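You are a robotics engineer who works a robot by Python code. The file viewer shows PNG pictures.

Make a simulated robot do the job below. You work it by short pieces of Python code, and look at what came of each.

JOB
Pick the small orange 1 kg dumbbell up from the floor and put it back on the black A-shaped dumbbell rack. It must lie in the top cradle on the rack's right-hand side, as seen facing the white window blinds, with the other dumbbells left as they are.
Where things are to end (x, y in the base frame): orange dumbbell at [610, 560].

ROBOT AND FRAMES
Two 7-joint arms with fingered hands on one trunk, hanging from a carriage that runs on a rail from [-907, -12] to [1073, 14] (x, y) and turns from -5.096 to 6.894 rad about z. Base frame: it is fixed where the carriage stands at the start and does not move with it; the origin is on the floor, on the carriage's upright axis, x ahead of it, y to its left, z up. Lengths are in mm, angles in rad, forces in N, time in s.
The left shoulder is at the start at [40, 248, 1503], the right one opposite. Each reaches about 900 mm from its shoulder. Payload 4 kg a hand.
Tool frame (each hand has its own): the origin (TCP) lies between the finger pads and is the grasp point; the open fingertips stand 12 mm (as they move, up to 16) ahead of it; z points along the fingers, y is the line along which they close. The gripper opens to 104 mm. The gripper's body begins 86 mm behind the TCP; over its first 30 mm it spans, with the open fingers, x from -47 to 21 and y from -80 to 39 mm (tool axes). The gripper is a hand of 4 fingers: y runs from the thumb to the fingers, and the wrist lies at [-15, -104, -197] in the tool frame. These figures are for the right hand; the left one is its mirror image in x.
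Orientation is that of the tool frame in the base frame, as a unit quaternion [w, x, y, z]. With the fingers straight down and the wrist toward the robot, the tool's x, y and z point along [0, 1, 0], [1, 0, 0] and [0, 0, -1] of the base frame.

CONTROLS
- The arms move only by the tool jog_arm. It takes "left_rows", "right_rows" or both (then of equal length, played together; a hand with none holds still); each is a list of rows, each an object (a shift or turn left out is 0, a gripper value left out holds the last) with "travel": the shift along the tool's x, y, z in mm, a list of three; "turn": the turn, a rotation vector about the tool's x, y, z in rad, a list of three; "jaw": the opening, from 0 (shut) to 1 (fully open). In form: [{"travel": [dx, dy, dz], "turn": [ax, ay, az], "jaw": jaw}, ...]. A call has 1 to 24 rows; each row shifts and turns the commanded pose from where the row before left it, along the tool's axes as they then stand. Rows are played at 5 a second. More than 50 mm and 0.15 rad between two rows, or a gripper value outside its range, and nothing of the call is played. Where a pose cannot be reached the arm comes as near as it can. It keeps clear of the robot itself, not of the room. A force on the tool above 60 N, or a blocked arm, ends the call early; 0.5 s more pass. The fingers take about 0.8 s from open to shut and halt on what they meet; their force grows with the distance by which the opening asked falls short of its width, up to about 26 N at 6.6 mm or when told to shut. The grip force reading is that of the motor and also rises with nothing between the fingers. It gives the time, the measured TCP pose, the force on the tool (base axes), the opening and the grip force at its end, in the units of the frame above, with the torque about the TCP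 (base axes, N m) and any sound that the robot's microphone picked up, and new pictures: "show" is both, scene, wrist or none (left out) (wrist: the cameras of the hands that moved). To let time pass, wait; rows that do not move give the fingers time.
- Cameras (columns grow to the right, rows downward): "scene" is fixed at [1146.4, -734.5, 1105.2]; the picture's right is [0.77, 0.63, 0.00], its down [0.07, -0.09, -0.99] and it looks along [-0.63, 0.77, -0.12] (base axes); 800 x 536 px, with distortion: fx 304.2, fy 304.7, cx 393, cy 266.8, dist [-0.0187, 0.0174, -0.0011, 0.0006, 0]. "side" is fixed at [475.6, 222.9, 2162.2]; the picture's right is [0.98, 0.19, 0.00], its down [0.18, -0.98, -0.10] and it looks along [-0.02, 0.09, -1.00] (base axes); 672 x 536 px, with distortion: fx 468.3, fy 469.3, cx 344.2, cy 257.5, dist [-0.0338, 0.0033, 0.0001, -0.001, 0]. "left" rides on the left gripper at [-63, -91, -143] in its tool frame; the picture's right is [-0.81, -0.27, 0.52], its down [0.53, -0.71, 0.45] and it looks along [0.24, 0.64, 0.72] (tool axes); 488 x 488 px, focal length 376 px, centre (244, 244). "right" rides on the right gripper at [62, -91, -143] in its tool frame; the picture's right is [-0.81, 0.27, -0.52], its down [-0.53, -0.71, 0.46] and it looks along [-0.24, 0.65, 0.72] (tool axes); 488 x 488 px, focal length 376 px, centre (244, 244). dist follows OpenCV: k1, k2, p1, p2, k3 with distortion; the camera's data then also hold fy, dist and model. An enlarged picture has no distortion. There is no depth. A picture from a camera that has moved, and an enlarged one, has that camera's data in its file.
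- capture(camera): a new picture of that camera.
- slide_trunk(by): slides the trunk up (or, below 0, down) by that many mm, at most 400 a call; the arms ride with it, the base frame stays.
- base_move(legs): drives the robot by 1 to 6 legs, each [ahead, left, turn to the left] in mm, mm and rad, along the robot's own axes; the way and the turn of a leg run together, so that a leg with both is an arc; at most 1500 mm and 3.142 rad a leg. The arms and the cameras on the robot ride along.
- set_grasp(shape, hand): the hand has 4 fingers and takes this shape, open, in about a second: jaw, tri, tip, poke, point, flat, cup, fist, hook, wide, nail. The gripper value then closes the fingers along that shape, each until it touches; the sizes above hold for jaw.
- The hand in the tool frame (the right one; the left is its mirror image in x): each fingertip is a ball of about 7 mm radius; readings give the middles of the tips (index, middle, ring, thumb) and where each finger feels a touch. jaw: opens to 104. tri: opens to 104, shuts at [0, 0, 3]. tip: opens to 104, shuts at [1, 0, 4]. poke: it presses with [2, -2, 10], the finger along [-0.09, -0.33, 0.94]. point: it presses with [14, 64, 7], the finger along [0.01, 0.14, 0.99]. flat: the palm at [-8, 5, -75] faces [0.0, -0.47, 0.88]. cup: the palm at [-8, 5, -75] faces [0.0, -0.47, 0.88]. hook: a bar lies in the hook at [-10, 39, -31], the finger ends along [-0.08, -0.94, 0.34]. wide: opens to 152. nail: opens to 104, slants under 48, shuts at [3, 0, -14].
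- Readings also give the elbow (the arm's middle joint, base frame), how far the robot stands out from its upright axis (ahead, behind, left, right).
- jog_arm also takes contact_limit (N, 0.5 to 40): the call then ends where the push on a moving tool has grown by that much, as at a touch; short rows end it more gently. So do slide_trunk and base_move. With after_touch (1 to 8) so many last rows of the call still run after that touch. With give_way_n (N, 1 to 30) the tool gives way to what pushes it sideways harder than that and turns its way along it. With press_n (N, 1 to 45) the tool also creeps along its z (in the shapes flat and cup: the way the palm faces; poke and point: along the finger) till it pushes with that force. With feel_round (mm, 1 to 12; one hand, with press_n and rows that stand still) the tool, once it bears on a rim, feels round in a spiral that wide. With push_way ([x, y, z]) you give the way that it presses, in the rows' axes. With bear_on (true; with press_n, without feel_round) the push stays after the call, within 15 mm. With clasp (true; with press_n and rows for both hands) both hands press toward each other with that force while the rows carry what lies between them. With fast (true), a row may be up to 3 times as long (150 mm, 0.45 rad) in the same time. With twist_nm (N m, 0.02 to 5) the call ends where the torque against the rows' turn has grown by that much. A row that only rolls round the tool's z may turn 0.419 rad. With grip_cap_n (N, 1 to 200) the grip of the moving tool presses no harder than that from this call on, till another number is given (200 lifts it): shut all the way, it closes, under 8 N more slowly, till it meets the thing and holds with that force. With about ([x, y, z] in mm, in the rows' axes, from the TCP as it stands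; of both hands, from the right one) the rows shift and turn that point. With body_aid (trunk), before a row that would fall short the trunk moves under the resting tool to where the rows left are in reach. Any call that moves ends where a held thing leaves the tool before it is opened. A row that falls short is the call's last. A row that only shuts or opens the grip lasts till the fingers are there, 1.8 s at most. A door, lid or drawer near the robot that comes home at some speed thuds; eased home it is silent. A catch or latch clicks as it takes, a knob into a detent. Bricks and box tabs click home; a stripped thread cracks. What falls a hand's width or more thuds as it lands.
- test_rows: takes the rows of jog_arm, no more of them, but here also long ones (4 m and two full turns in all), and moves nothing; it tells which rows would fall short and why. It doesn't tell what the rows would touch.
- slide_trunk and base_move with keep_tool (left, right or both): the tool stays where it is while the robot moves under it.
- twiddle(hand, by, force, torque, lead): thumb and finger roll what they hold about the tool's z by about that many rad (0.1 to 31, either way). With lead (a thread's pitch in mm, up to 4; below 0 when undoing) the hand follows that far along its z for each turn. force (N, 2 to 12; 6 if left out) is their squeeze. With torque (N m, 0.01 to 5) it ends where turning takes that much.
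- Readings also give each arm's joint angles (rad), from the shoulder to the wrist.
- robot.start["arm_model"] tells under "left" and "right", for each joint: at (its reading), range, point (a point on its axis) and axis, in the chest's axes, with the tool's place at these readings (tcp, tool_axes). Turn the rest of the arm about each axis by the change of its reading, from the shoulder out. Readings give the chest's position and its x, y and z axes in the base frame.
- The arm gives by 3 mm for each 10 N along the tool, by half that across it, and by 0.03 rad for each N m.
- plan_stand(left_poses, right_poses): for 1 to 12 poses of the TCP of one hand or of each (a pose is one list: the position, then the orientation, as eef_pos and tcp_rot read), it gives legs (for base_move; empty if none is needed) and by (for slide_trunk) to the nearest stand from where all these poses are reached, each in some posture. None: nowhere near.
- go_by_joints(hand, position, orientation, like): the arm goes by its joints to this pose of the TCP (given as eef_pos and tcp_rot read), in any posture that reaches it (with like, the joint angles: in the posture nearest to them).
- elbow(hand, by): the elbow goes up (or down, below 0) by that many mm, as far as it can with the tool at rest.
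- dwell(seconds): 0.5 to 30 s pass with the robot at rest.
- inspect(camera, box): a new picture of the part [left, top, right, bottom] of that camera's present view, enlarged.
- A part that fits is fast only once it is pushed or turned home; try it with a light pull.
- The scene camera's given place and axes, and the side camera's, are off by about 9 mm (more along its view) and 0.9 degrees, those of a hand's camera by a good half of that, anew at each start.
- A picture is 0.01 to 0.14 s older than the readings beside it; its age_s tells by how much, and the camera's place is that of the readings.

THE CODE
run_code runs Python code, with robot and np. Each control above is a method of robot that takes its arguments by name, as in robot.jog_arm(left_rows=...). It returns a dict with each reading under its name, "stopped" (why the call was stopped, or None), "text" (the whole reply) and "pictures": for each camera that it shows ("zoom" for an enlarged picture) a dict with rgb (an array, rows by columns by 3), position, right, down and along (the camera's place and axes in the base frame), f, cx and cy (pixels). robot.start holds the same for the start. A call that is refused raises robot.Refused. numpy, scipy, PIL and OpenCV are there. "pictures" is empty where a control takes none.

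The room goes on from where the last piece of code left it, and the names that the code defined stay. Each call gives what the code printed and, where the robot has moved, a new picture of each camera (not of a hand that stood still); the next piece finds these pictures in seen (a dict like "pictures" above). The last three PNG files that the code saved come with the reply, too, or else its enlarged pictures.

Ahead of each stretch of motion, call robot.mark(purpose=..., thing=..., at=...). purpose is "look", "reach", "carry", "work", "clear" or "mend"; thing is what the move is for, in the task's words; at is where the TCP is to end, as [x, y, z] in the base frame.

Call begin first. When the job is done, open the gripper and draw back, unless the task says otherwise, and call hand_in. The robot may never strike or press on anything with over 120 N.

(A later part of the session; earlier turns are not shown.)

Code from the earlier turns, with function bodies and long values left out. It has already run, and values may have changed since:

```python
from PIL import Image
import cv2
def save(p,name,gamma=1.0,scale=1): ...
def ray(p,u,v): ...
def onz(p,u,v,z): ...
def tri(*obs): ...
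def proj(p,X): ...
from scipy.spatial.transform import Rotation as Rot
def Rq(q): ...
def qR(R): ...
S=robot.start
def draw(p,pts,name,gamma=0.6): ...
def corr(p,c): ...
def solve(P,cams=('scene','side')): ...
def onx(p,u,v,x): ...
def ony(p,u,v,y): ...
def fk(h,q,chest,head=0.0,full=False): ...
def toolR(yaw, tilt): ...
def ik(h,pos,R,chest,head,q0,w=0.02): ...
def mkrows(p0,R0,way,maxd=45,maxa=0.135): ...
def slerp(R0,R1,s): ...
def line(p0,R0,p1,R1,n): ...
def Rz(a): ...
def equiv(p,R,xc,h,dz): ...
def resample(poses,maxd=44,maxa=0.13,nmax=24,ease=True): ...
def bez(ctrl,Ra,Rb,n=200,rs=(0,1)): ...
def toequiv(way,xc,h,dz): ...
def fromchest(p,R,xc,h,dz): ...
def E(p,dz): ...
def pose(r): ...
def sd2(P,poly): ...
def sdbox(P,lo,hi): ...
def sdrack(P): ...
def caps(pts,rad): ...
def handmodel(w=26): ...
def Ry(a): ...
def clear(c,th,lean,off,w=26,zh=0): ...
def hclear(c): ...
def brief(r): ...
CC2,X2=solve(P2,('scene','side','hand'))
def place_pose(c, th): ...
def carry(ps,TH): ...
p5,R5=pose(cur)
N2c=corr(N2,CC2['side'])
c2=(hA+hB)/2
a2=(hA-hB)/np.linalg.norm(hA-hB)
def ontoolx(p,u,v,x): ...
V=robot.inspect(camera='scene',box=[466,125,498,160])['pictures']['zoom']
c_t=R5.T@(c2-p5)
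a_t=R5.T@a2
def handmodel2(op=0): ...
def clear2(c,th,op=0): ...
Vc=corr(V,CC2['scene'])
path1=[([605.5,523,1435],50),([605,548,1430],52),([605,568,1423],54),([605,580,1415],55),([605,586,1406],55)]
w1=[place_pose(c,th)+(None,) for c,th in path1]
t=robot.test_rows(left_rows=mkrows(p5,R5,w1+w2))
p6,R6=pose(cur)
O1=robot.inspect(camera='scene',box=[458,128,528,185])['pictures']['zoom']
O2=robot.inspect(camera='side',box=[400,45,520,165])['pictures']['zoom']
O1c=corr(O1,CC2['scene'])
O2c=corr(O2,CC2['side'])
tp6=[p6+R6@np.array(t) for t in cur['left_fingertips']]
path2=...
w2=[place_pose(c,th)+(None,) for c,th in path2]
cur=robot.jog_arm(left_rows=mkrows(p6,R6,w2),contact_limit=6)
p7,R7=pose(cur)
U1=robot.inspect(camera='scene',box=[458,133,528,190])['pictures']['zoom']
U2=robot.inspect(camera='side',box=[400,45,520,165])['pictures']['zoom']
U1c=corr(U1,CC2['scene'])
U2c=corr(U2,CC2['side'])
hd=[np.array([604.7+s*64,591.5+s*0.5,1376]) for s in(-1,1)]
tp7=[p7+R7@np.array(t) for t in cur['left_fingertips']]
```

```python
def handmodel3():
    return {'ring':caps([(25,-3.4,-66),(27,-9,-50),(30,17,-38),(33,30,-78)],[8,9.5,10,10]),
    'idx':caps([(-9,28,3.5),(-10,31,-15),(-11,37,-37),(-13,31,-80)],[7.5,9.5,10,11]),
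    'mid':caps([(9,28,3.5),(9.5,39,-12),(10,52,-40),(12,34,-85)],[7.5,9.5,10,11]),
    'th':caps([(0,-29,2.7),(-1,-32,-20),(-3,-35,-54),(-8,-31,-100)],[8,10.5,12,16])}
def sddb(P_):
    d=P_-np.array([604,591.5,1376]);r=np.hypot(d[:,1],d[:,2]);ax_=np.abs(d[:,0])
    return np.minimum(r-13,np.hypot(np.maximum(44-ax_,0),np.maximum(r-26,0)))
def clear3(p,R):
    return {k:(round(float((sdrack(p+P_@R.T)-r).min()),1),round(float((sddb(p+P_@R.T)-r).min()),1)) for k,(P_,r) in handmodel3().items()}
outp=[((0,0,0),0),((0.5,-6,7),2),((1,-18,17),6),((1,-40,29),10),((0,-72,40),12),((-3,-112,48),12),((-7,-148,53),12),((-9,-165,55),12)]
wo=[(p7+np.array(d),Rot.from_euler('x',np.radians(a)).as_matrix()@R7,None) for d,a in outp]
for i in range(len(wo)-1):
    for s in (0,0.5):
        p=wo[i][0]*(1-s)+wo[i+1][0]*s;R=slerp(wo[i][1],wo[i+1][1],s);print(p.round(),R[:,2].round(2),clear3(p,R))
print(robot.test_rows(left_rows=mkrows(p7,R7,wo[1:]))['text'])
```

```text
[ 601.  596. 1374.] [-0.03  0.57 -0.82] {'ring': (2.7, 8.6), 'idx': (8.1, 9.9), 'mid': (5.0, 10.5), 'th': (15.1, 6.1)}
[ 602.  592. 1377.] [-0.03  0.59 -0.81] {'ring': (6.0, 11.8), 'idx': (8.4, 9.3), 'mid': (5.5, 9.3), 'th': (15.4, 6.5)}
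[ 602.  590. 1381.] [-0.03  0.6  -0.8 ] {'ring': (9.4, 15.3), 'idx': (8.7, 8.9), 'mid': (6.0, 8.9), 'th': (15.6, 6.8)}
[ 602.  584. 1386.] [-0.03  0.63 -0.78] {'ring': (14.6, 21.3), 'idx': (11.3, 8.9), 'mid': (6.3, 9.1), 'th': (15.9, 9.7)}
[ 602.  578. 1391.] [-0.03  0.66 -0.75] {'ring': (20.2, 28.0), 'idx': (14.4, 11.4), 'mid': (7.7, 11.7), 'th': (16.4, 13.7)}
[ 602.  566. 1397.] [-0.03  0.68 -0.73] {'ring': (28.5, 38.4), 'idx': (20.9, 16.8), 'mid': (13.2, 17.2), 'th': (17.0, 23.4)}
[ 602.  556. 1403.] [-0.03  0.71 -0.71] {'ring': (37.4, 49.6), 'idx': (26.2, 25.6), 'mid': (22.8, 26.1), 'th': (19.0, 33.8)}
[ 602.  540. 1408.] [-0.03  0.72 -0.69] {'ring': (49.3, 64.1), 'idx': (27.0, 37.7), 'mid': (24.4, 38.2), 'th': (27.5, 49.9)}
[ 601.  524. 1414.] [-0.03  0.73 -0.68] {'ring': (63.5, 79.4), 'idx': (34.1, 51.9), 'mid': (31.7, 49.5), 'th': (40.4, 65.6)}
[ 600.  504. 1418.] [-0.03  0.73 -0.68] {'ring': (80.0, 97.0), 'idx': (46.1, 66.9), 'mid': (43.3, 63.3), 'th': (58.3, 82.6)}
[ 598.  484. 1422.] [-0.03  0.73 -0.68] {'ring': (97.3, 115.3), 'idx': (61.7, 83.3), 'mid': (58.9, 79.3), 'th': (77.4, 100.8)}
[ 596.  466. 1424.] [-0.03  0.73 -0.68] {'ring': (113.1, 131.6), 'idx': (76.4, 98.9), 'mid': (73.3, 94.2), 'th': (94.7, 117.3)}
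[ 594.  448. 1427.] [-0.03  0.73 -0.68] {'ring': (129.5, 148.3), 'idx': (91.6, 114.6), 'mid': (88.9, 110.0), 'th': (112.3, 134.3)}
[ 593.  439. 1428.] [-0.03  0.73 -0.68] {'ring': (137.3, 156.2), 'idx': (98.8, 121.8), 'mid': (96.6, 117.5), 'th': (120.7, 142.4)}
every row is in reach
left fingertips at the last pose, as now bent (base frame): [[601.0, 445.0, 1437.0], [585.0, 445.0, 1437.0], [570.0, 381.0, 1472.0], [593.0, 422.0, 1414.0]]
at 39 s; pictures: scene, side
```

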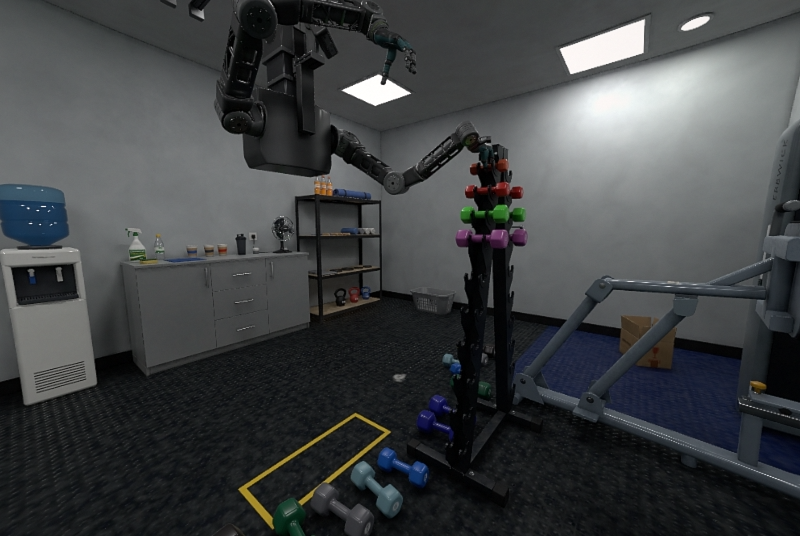

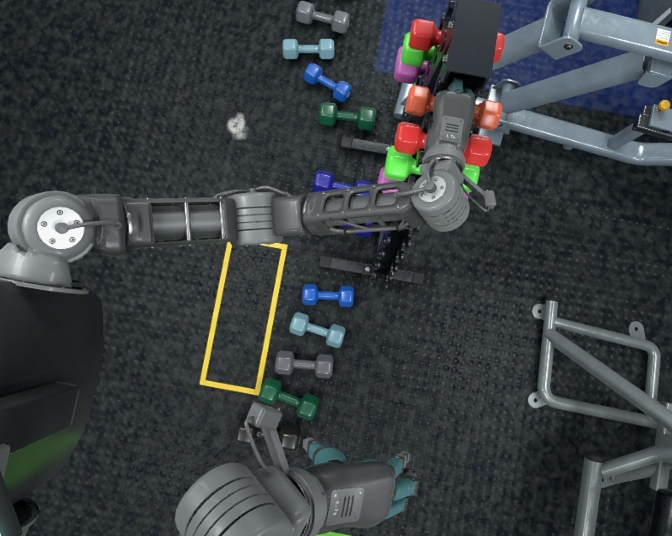

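```python
robot.mark(purpose='clear',thing='orange dumbbell',at=[float(v) for v in wo[-1][0].round()])
jw=[0.40,0.40,0.40,0.40,0.6,0.85,1.0]
rows=[{'jaw':0.40}]+mkrows(p7,R7,[(p,R,j) for (p,R,_),j in zip(wo[1:],jw)])
cur=robot.jog_arm(left_rows=rows);brief(cur)
Y1=robot.inspect(camera='scene',box=[448,133,538,203])['pictures']['zoom']
Y2=robot.inspect(camera='side',box=[390,55,520,185])['pictures']['zoom']
Y1c=corr(Y1,CC2['scene']);Y2c=corr(Y2,CC2['side'])
draw(Y1c,hd+[X2[14],X2[15]],'Y1.png',0.55);draw(Y2c,hd+[X2[14],X2[15]],'Y2.png',0.6)
```

```text
stopped None
time 42.4
left_eef_pos [590.6, 432.7, 1428.3]
left_tcp_rot [-0.016, -0.005, 0.917, 0.399]
left_ft_force [-0.4, -0.6, -0.1]
left_torque [0.01, 0.0, -0.02]
left_width 96.6
left_finger_force 0.1
left_fingertips [[-8.8, 58.0, 3.0], [8.9, 59.0, 3.6], [24.7, -6.7, -54.8], [0.1, -59.1, 0.7]]
left_joint angles [0.791, 0.115, -0.202, 1.475, -1.365, -1.841, 0.894]
left_elbow [289.9, 276.1, 1298.9]
trunk travel left (down, up) [-624.0, 139.0]
chest position [-0.7, -0.8, 1502.3]
["left joints allow a turn about the tool's z of: [2.094, -1.571]"]
Y1.png 0 261.7 279.8
Y1.png 1 478.5 251.7
Y1.png 2 233.2 451.3
Y1.png 3 476.5 431.2
Y2.png 0 181.2 197.1
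Y2.png 1 473.7 247.5
Y2.png 2 136.7 347.5
Y2.png 3 427.0 394.2
at 43 s; pictures: scene, left, side, Y1.png, Y2.png
```

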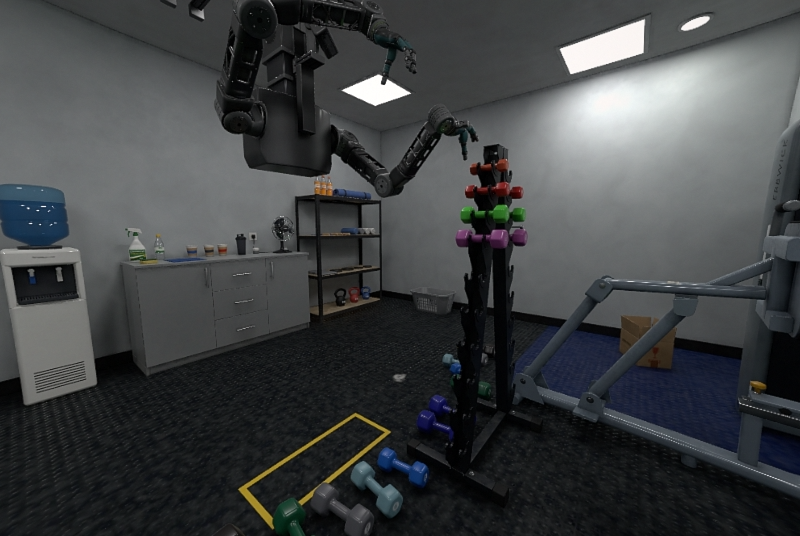

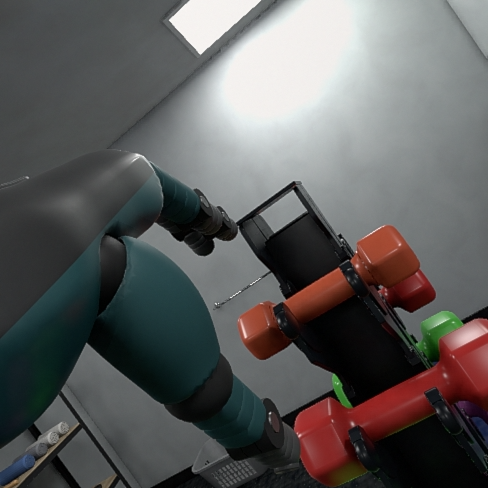

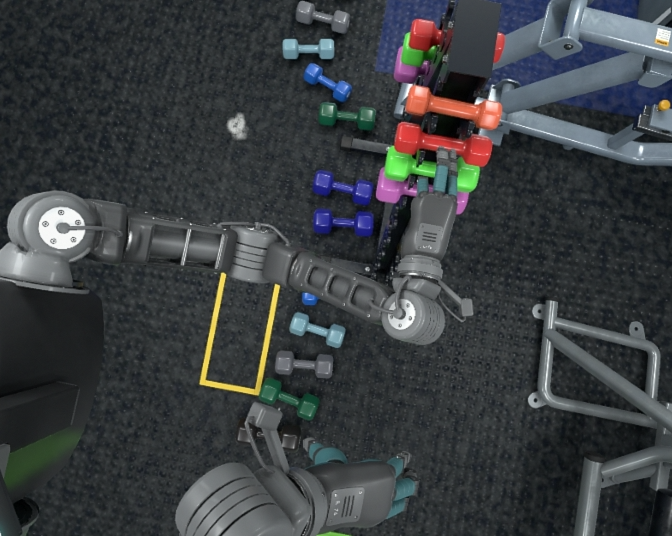

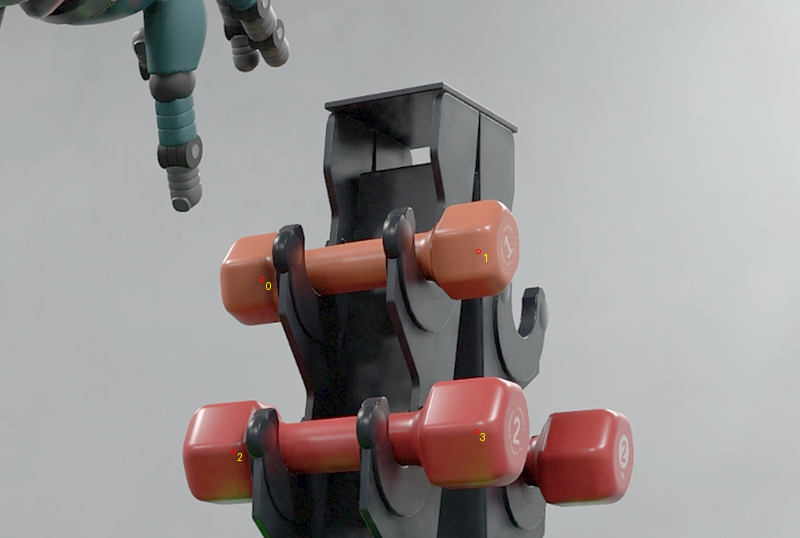

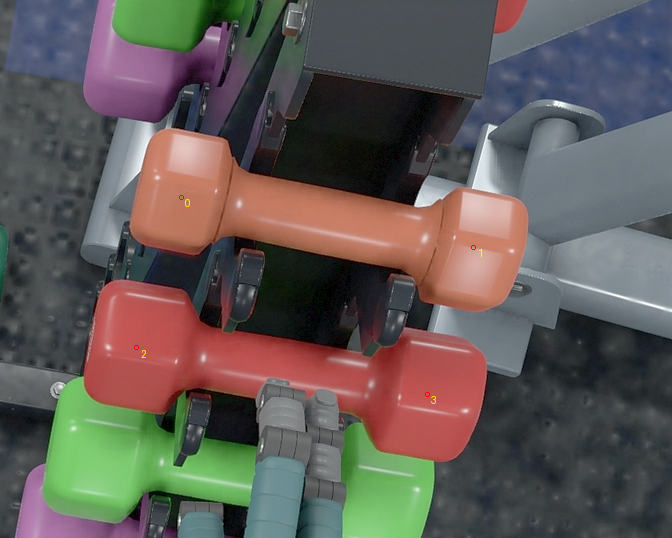

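```python
Y3=robot.inspect(camera='side',box=[390,55,520,185])['pictures']['zoom']
a_,b_=tri((Y1c,262,279),(Y2c,182,191))[0],tri((Y1c,475,250),(Y2c,474,249))[0];print(a_,b_,(a_+b_)/2)
print('change since last picture',np.abs(cv2.GaussianBlur(Y3['rgb'],(7,7),0).astype(int)-cv2.GaussianBlur(Y2['rgb'],(7,7),0)).max())
sc=robot.capture(camera='scene')['pictures']['scene'];sd=robot.capture(camera='side')['pictures']['side']
Image.fromarray(np.vstack([np.hstack([S['pictures']['scene']['rgb'][120:536,220:580],sc['rgb'][120:536,220:580]]),np.hstack([S['pictures']['side']['rgb'][0:460,190:550],sd['rgb'][0:460,190:550]])])).save('cmp.png')
```

```text
[ 540.2  593.2 1376.9] [ 668.   590.5 1377.1] [ 604.1   591.85 1377.  ]
change since last picture 11
at 45 s; pictures: cmp.png
```

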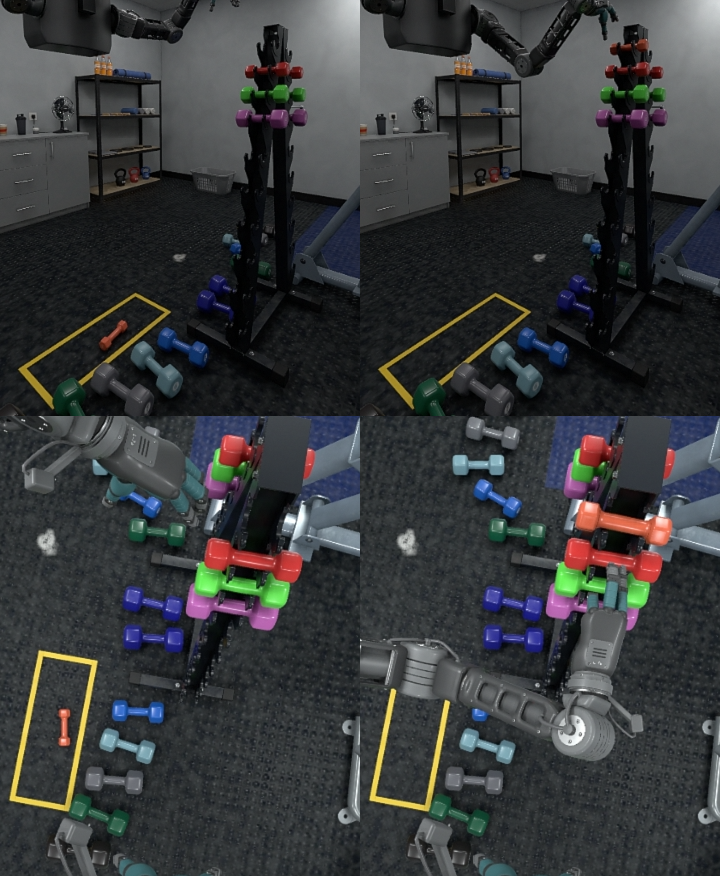

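Request:
hand_in()

```text
Handed in.
```

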